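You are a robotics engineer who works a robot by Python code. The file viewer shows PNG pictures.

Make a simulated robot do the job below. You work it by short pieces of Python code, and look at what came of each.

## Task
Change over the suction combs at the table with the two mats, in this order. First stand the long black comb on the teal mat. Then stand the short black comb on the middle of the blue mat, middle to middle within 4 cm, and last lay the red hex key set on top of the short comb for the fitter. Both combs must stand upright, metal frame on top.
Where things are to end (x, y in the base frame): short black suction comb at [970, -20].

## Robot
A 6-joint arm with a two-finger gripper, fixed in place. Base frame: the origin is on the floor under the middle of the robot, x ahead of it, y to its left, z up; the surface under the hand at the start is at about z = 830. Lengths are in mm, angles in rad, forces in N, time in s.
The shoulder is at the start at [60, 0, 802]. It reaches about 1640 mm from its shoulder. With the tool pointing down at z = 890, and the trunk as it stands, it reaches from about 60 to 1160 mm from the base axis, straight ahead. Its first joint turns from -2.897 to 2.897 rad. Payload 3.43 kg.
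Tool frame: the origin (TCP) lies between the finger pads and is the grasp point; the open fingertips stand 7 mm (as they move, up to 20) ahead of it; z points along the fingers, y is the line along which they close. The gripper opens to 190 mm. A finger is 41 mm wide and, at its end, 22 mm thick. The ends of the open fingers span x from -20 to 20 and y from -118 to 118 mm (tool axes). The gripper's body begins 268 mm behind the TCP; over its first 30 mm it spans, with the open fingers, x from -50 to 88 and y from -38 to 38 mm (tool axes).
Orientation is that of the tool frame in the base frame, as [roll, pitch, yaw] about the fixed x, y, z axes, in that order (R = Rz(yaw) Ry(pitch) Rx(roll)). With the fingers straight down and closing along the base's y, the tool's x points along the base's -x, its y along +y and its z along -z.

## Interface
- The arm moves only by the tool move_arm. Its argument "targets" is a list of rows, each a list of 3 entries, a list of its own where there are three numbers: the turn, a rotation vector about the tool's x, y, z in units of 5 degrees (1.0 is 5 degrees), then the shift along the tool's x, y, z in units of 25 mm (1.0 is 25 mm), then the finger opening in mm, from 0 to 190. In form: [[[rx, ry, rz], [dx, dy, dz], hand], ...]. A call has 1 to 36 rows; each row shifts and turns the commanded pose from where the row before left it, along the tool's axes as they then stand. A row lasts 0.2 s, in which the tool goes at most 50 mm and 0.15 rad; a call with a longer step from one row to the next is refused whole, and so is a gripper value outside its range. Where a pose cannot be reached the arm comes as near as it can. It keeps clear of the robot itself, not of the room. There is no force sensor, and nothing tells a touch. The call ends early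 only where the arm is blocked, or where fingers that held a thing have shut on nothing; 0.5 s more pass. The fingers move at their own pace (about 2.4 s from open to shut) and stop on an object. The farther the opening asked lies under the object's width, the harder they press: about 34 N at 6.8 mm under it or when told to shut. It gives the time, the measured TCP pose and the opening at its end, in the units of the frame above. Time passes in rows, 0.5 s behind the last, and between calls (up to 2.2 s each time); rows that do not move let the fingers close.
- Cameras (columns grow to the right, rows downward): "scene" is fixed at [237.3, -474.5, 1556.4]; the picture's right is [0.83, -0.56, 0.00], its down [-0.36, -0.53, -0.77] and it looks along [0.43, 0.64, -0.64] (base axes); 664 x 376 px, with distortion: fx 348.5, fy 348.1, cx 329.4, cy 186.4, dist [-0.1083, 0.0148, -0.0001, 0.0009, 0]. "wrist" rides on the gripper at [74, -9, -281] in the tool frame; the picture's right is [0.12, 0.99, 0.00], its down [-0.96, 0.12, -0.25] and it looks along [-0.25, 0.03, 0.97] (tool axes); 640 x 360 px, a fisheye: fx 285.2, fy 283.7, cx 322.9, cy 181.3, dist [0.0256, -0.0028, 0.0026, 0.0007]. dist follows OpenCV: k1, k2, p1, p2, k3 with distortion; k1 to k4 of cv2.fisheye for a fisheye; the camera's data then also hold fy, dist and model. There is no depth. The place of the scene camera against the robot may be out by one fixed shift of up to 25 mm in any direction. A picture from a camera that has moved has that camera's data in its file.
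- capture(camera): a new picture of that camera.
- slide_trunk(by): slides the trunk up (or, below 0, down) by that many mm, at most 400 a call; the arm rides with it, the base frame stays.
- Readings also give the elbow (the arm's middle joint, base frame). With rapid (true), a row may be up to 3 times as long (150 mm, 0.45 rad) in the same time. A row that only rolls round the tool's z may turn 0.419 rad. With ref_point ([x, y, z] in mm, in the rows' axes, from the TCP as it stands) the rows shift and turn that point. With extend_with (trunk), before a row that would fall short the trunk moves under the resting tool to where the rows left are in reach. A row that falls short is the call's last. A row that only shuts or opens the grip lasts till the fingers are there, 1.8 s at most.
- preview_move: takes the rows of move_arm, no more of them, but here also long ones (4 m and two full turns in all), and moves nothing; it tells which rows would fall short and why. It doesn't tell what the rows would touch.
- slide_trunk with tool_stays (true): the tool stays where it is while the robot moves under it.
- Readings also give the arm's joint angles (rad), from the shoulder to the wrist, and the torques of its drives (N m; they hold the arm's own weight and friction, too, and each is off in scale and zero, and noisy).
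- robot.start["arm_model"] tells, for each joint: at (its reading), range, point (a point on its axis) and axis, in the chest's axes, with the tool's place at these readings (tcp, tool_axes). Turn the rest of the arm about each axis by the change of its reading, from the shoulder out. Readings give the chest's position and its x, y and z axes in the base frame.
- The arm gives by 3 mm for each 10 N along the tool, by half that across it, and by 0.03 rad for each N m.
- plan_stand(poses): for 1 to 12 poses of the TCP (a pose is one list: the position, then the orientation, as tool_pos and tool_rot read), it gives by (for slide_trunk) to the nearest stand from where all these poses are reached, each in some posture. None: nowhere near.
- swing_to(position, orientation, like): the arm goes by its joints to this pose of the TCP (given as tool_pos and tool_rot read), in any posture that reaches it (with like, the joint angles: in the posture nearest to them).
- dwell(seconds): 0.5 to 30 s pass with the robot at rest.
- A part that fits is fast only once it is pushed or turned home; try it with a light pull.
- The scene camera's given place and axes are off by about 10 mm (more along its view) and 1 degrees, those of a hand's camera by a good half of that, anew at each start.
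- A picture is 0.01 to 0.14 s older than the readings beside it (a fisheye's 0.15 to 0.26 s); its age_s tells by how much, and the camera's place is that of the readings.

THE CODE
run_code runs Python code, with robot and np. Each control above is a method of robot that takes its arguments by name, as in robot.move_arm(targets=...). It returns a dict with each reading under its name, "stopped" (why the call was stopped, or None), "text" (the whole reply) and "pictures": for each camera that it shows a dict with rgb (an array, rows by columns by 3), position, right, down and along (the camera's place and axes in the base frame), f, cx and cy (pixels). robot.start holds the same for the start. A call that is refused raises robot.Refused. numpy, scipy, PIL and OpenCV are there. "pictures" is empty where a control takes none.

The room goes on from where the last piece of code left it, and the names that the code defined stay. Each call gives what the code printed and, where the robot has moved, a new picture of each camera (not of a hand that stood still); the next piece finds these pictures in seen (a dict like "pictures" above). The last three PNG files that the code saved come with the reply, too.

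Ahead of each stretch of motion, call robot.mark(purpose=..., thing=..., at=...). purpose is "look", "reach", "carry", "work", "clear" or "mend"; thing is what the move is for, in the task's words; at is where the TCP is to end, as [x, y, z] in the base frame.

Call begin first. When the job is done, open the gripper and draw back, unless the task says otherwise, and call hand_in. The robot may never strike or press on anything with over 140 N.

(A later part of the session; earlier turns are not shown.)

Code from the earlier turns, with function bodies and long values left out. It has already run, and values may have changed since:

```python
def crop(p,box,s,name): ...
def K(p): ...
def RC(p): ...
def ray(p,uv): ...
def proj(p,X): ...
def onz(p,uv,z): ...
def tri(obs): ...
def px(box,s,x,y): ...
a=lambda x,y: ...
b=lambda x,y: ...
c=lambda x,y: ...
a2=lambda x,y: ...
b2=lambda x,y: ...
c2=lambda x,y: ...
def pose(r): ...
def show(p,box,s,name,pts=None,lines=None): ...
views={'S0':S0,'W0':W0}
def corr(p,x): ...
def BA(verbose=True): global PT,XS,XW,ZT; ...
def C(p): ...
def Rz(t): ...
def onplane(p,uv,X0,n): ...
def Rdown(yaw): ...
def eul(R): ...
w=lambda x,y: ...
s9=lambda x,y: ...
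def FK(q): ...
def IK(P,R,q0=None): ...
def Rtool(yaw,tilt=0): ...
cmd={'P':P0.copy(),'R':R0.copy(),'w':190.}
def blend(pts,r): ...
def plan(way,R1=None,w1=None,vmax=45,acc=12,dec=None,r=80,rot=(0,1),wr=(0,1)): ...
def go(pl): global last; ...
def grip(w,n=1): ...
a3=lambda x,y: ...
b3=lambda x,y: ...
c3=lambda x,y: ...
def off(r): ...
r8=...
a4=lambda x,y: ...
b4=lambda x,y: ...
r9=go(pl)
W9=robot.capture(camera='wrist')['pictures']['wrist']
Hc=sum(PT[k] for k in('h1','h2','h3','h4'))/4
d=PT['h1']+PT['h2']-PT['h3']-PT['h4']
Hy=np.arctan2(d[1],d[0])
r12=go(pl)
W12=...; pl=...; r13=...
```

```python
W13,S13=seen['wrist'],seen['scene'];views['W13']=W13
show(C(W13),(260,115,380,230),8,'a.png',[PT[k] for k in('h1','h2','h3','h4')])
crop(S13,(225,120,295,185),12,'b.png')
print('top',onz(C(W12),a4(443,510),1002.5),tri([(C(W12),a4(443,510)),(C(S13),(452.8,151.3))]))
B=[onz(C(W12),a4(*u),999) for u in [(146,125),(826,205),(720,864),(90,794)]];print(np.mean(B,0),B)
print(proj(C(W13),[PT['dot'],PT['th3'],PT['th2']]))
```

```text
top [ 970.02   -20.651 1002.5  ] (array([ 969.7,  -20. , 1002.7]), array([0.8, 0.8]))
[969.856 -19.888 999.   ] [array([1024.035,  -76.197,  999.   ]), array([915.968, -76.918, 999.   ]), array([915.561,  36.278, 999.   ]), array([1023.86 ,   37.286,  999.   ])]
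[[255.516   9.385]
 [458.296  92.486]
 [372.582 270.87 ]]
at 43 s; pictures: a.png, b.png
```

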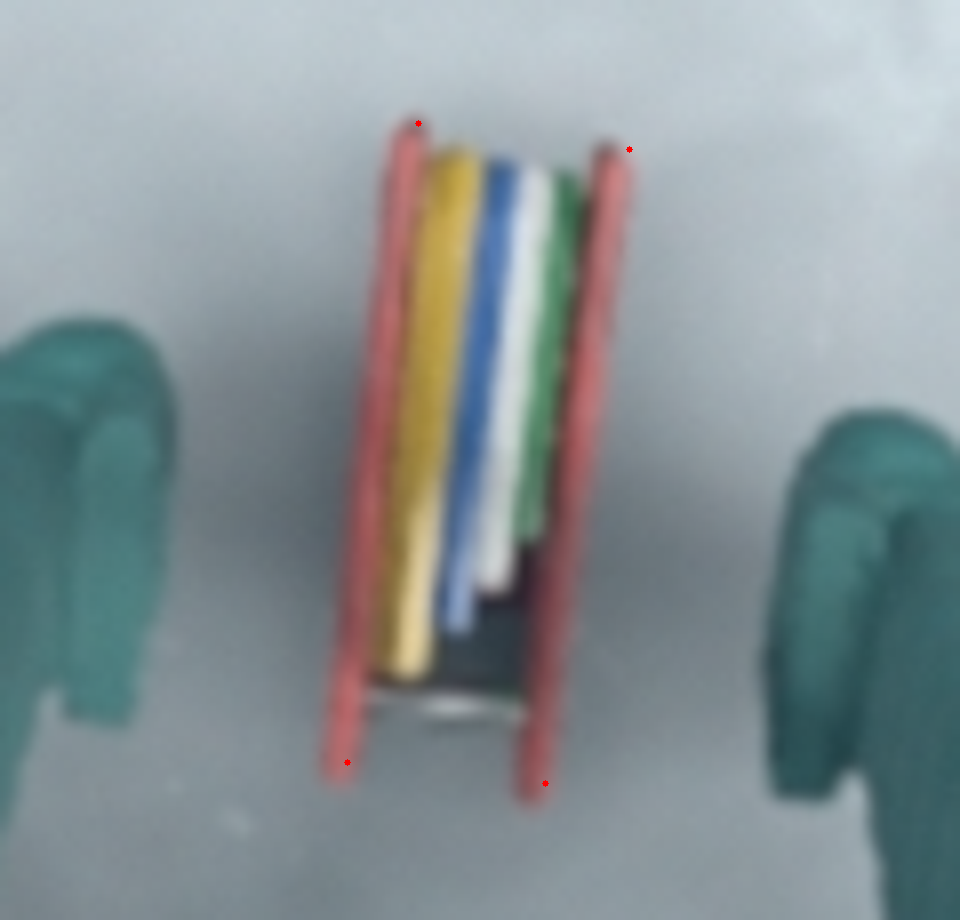

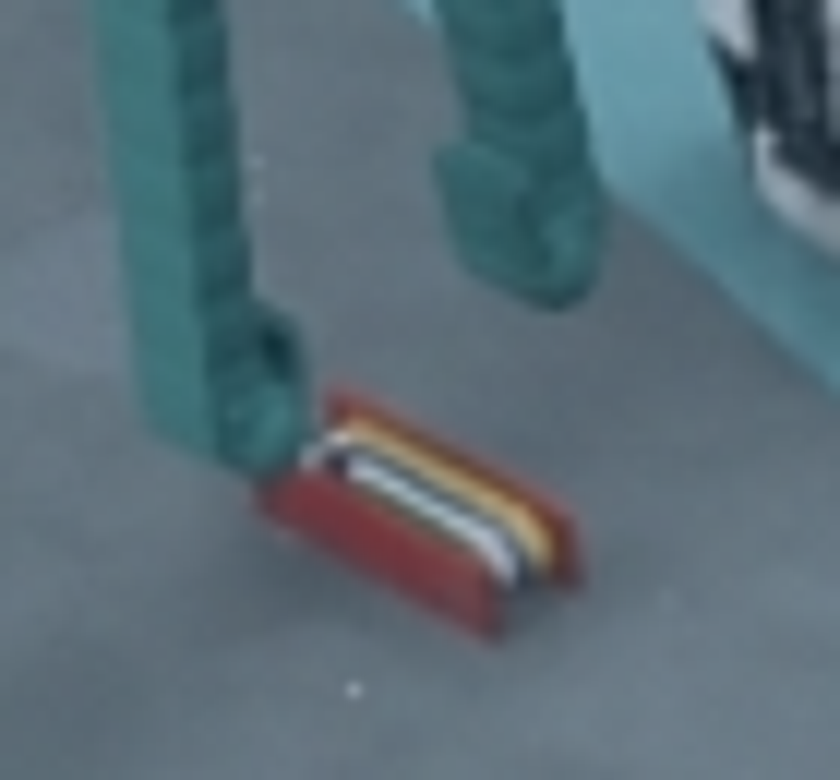

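```python
a5=lambda x,y:px((260,115),8,x,y)
H=[onz(C(W13),a5(*u),855) for u in[(411,125),(613,150),(531,800),(338,782)]];Hm=np.mean(H,0);d=H[2]+H[3]-H[0]-H[1];print(Hm,np.degrees(np.arctan2(d[1],d[0])),np.linalg.norm(d)/2)
robot.mark(purpose='reach',thing='red hex key set',at=[591,459,856])
pl=plan([np.array([Hm[0],Hm[1],856])-0.7*off(r13)],w1=60,vmax=20,acc=8,dec=5)
pl['rows']+= [[[0,0,0],[0,0,0],60.],[[0,0,0],[0,0,0],22.]];pl['w']=22.
r14=go(pl)
W14=robot.capture(camera='wrist')['pictures']['wrist'];crop(W14,(260,115,380,245),6,'a.png')
if r14['stopped'] is None and 30<r14['width']<42:
    robot.mark(purpose='carry',thing='red hex key set',at=[970,-20,1027])
    r15=go(plan([cmd['P']+[3,-6,60]],vmax=28,acc=8,dec=14))
    W15=robot.capture(camera='wrist')['pictures']['wrist'];crop(W15,(260,115,380,245),6,'b.png')
```

```text
[591.292 459.401 855.   ] 105.60473677370966 104.68190851479524
time_s: 45.8
tool_pos: [590.6, 459.5, 856.8]
tool_rot: [3.14, 0.0, -1.301]
width: 36.0
joint angles: [-0.712, 0.26, 0.0, 1.808, 0.002, 1.073, -1.129]
joint torques: [-0.24, -40.25, 2.26, -21.3, 0.55, 0.01, -0.26]
elbow: [231.5, 147.1, 1474.5]
joints allow a turn about the tool's z of: [4.014, -1.745]
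trunk travel left (down, up): [-177.0, 63.0]
chest position: [0.6, 0.9, 801.4]
chest axes: [[1.0, 0.0, -0.0001], [0.0, 1.0, -0.0002], [0.0001, 0.0002, 1.0]]
stopped None cmd [589.8 458.3 856. ] [ 3.142  0.    -1.3  ]
time_s: 47.3
tool_pos: [593.7, 453.4, 916.5]
tool_rot: [3.14, 0.0, -1.301]
width: 36.0
joint angles: [-0.702, 0.229, 0.0, 1.726, 0.002, 1.187, -1.14]
joint torques: [0.08, -40.29, 3.68, -23.61, 0.51, 0.3, -0.21]
elbow: [219.7, 133.3, 1480.7]
joints allow a turn about the tool's z of: [4.014, -1.745]
trunk travel left (down, up): [-177.0, 63.0]
chest position: [0.7, 0.9, 801.4]
chest axes: [[1.0, 0.0, -0.0001], [0.0, 1.0, -0.0003], [0.0001, 0.0003, 1.0]]
stopped None cmd [592.8 452.3 916. ] [ 3.142  0.    -1.3  ]
at 47 s; pictures: scene, wrist, a.png, b.png
```

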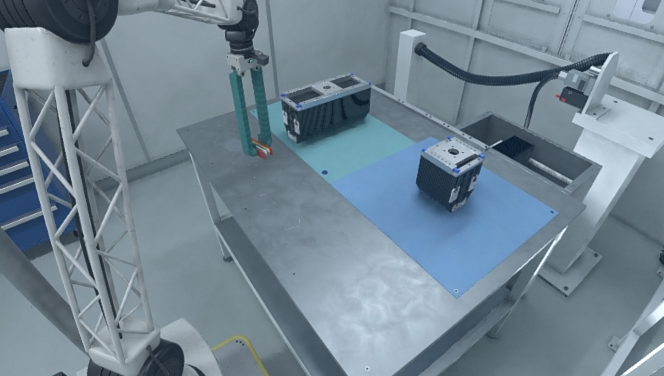

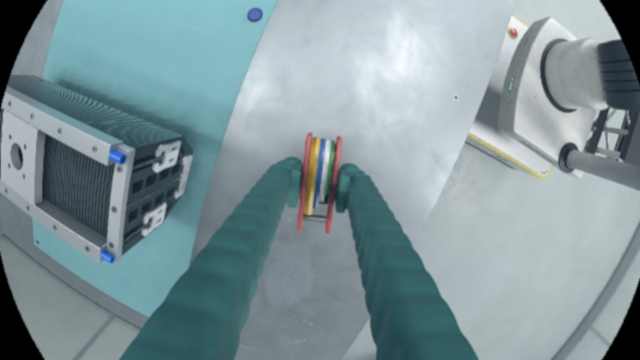

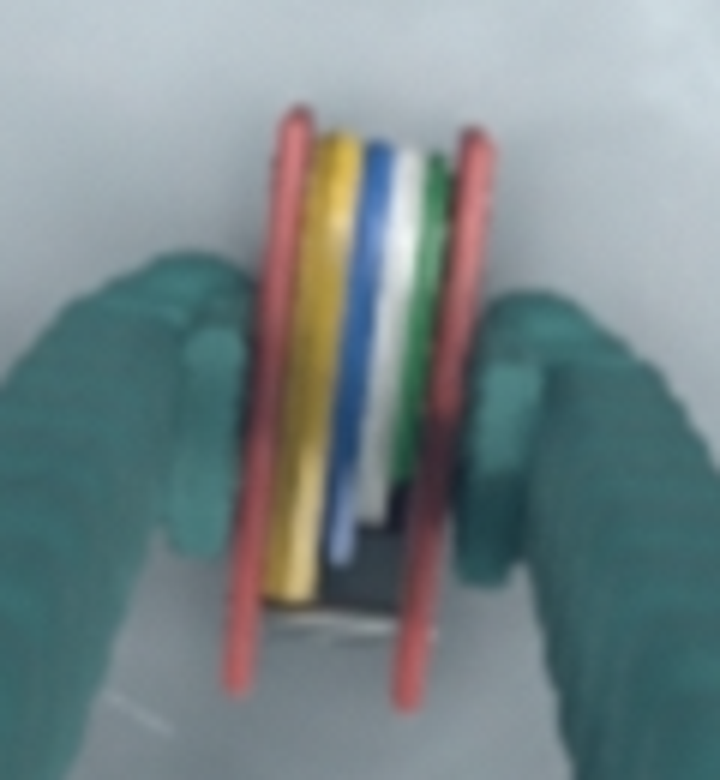

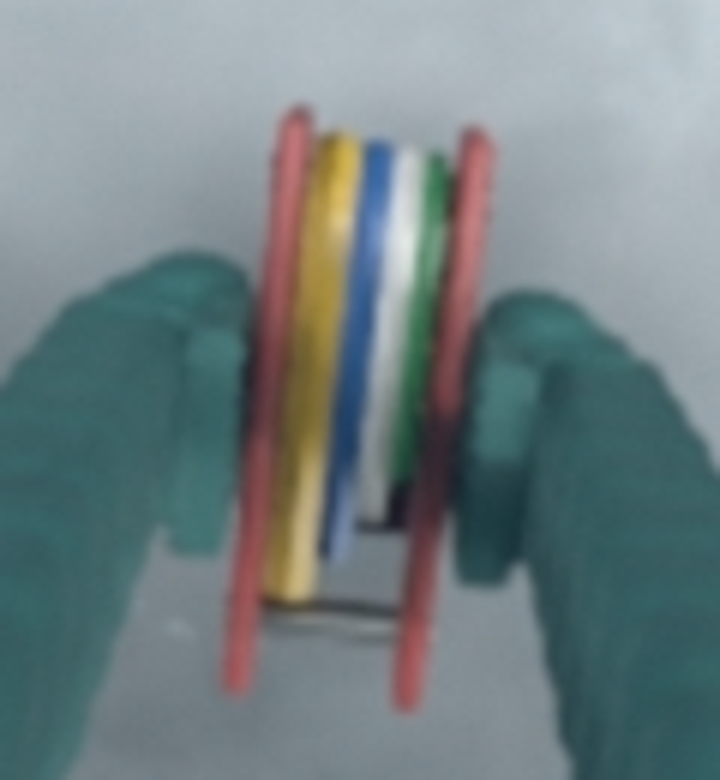

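```python
pl=plan([[640,390,1075],[968.5,-21,1078],[968.5,-21,1026]],Rtool(0),vmax=45,acc=14,dec=3,r=60,rot=(0.08,0.72))
print(len(pl['rows']),[p[0].round().tolist() for p in pl['poses']],robot.preview_move(targets=pl['rows'])['text'])
r16=go(pl)
W16=robot.capture(camera='wrist')['pictures']['wrist'];crop(W16,(240,105,400,255),6,'a.png')
S16=robot.capture(camera='scene')['pictures']['scene'];crop(S16,(400,105,510,220),8,'b.png')
```

```text
31 [[594.0, 450.0, 921.0], [598.0, 445.0, 934.0], [604.0, 437.0, 955.0], [613.0, 426.0, 984.0], [623.0, 413.0, 1017.0], [635.0, 397.0, 1047.0], [653.0, 374.0, 1068.0], [675.0, 347.0, 1075.0], [697.0, 318.0, 1076.0], [720.0, 290.0, 1076.0], [743.0, 261.0, 1076.0], [765.0, 233.0, 1076.0], [788.0, 205.0, 1076.0], [809.0, 178.0, 1077.0], [830.0, 153.0, 1077.0], [849.0, 129.0, 1077.0], [867.0, 106.0, 1077.0], [883.0, 85.0, 1077.0], [899.0, 66.0, 1077.0], [913.0, 48.0, 1077.0], [926.0, 32.0, 1078.0], [938.0, 17.0, 1077.0], [948.0, 4.0, 1075.0], [957.0, -7.0, 1070.0], [963.0, -15.0, 1061.0], [967.0, -19.0, 1052.0], [968.0, -21.0, 1043.0], [968.0, -21.0, 1036.0], [968.0, -21.0, 1031.0], [968.0, -21.0, 1027.0], [968.0, -21.0, 1026.0]] every row is in reach
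time_s: 53.6
tool_pos: [968.6, -21.2, 1029.2]
tool_rot: [3.141, 0.002, -3.14]
width: 36.0
joint angles: [0.023, 0.527, 0.0, 1.031, 0.002, 1.581, -0.023]
joint torques: [0.03, -60.46, 2.97, -20.69, 0.22, -1.15, -0.34]
elbow: [454.9, -5.7, 1390.2]
joints allow a turn about the tool's z of: [2.967, -2.967]
trunk travel left (down, up): [-177.0, 63.0]
chest position: [0.6, 0.8, 801.5]
chest axes: [[1.0, 0.0, 0.0], [0.0, 1.0, -0.0001], [0.0, 0.0001, 1.0]]
stopped None cmd [ 968.5  -21.  1026. ] [3.142 0.    3.142]
at 54 s; pictures: scene, wrist, a.png, b.png
```

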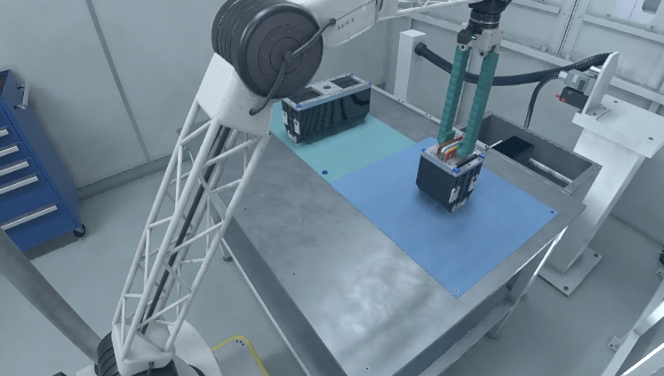

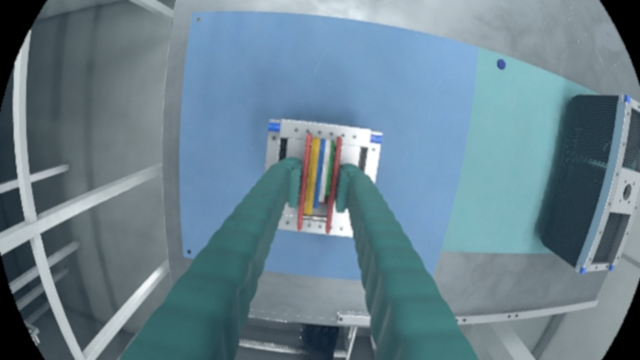

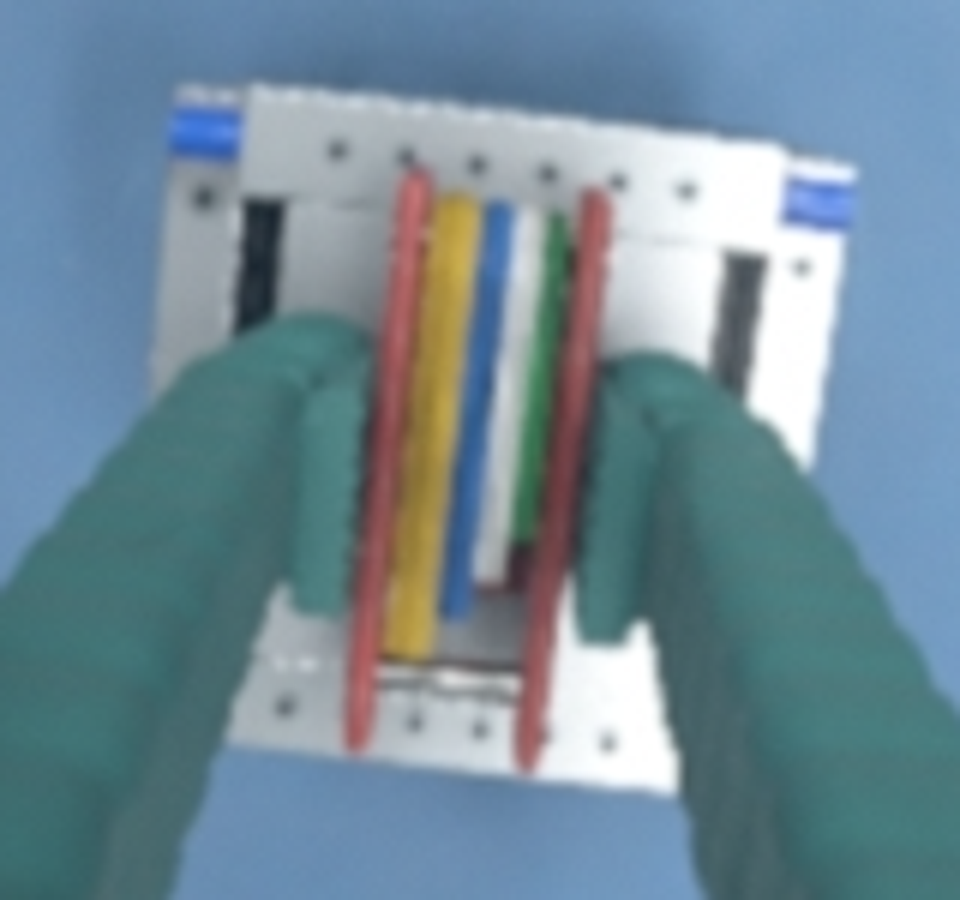

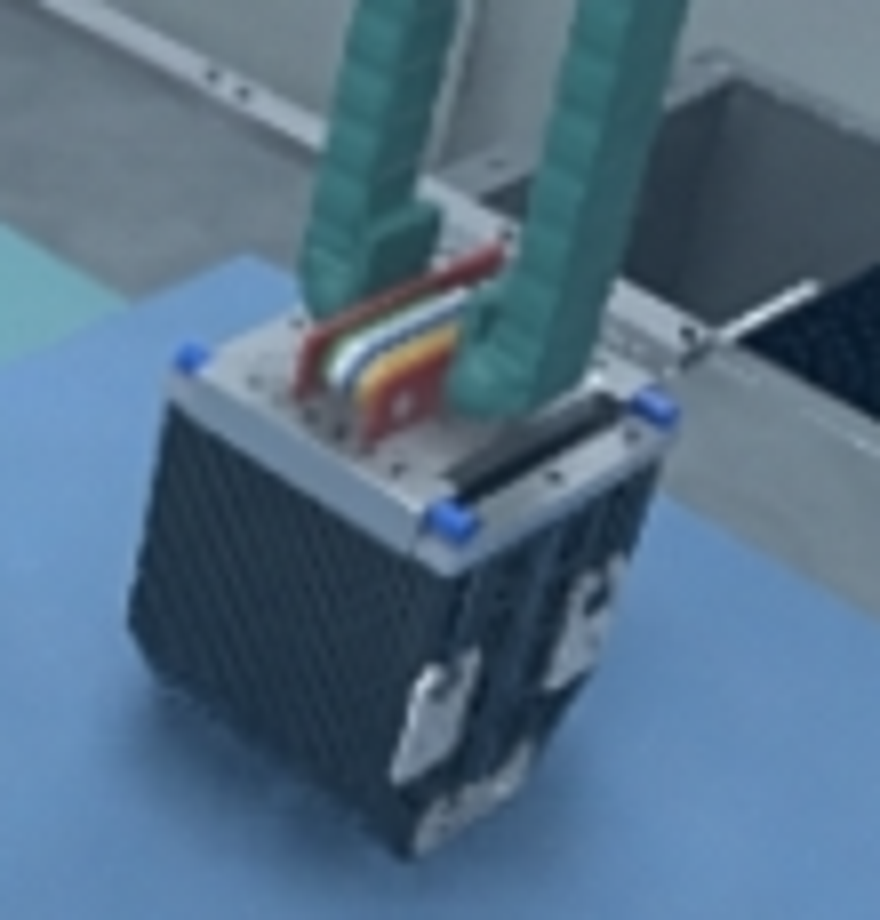

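```python
robot.mark(purpose='clear',thing='red hex key set',at=[860,-20,1170])
cmd['w']=80.
pl=plan([[968.5,-21,1110],[860,-20,1170]],vmax=40,acc=10,r=45)
pl['rows']=[[[0,0,0],[0,0,0],80.]]+pl['rows']
print(robot.preview_move(targets=pl['rows'])['text'])
r17=go(pl)
```

```text
every row is in reach
time_s: 56.8
tool_pos: [861.9, -19.3, 1170.7]
tool_rot: [3.141, 0.005, -3.141]
width: 79.5
joint angles: [0.024, 0.379, 0.0, 1.0, 0.0, 1.758, -0.024]
joint torques: [0.36, -49.57, 2.65, -20.92, 0.35, -0.02, -0.48]
elbow: [368.3, -7.7, 1442.5]
joints allow a turn about the tool's z of: [2.967, -2.967]
trunk travel left (down, up): [-177.0, 63.0]
chest position: [0.7, 0.8, 801.4]
chest axes: [[1.0, 0.0, -0.0001], [0.0, 1.0, -0.0001], [0.0001, 0.0001, 1.0]]
stopped None cmd [ 860.  -20. 1170.] [3.142 0.    3.142]
at 57 s; pictures: scene, wrist
```

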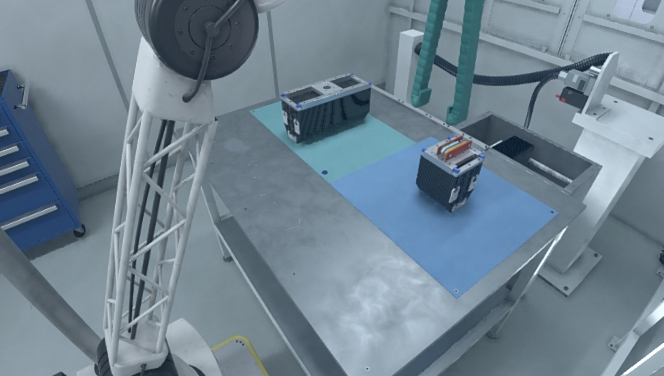

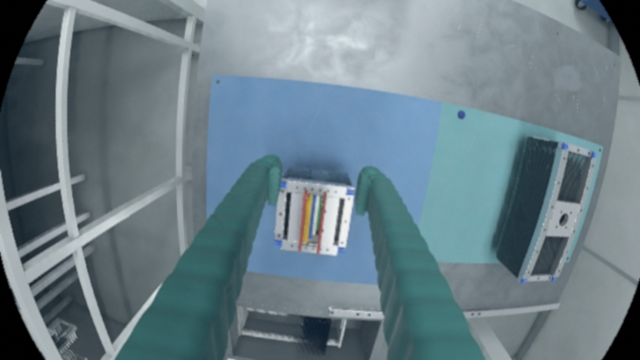

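```python
Wf,Sf=C(seen['wrist']),C(seen['scene'])
print('short',np.mean([onz(Wf,u,999) for u in[(283,186),(351,192),(342,250),(278,243)]],0))
print('long',tri([(Wf,(563.5,219)),(Sf,(327,86))]))
crop(Sf,(250,55,520,230),4,'a.png')
```

```text
short [972.018 -18.746 999.   ]
long (array([ 923.6,  524.8, 1007.6]), array([0.2, 0.2]))
at 57 s; pictures: a.png
```

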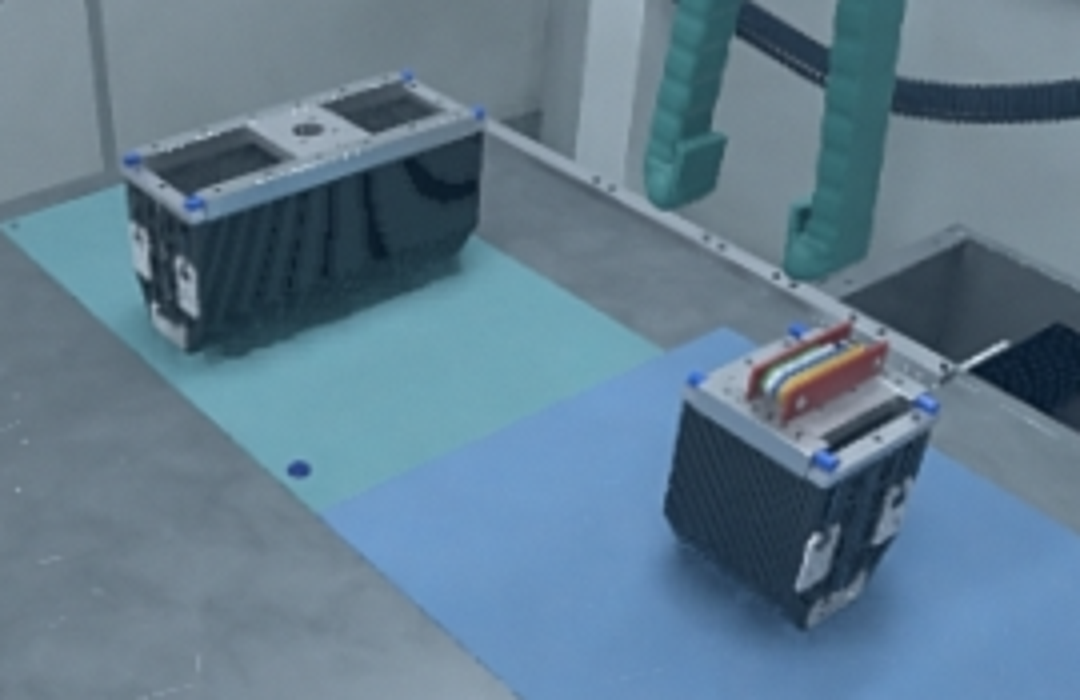

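Request:
hand_in()

```text
Handed in.
```

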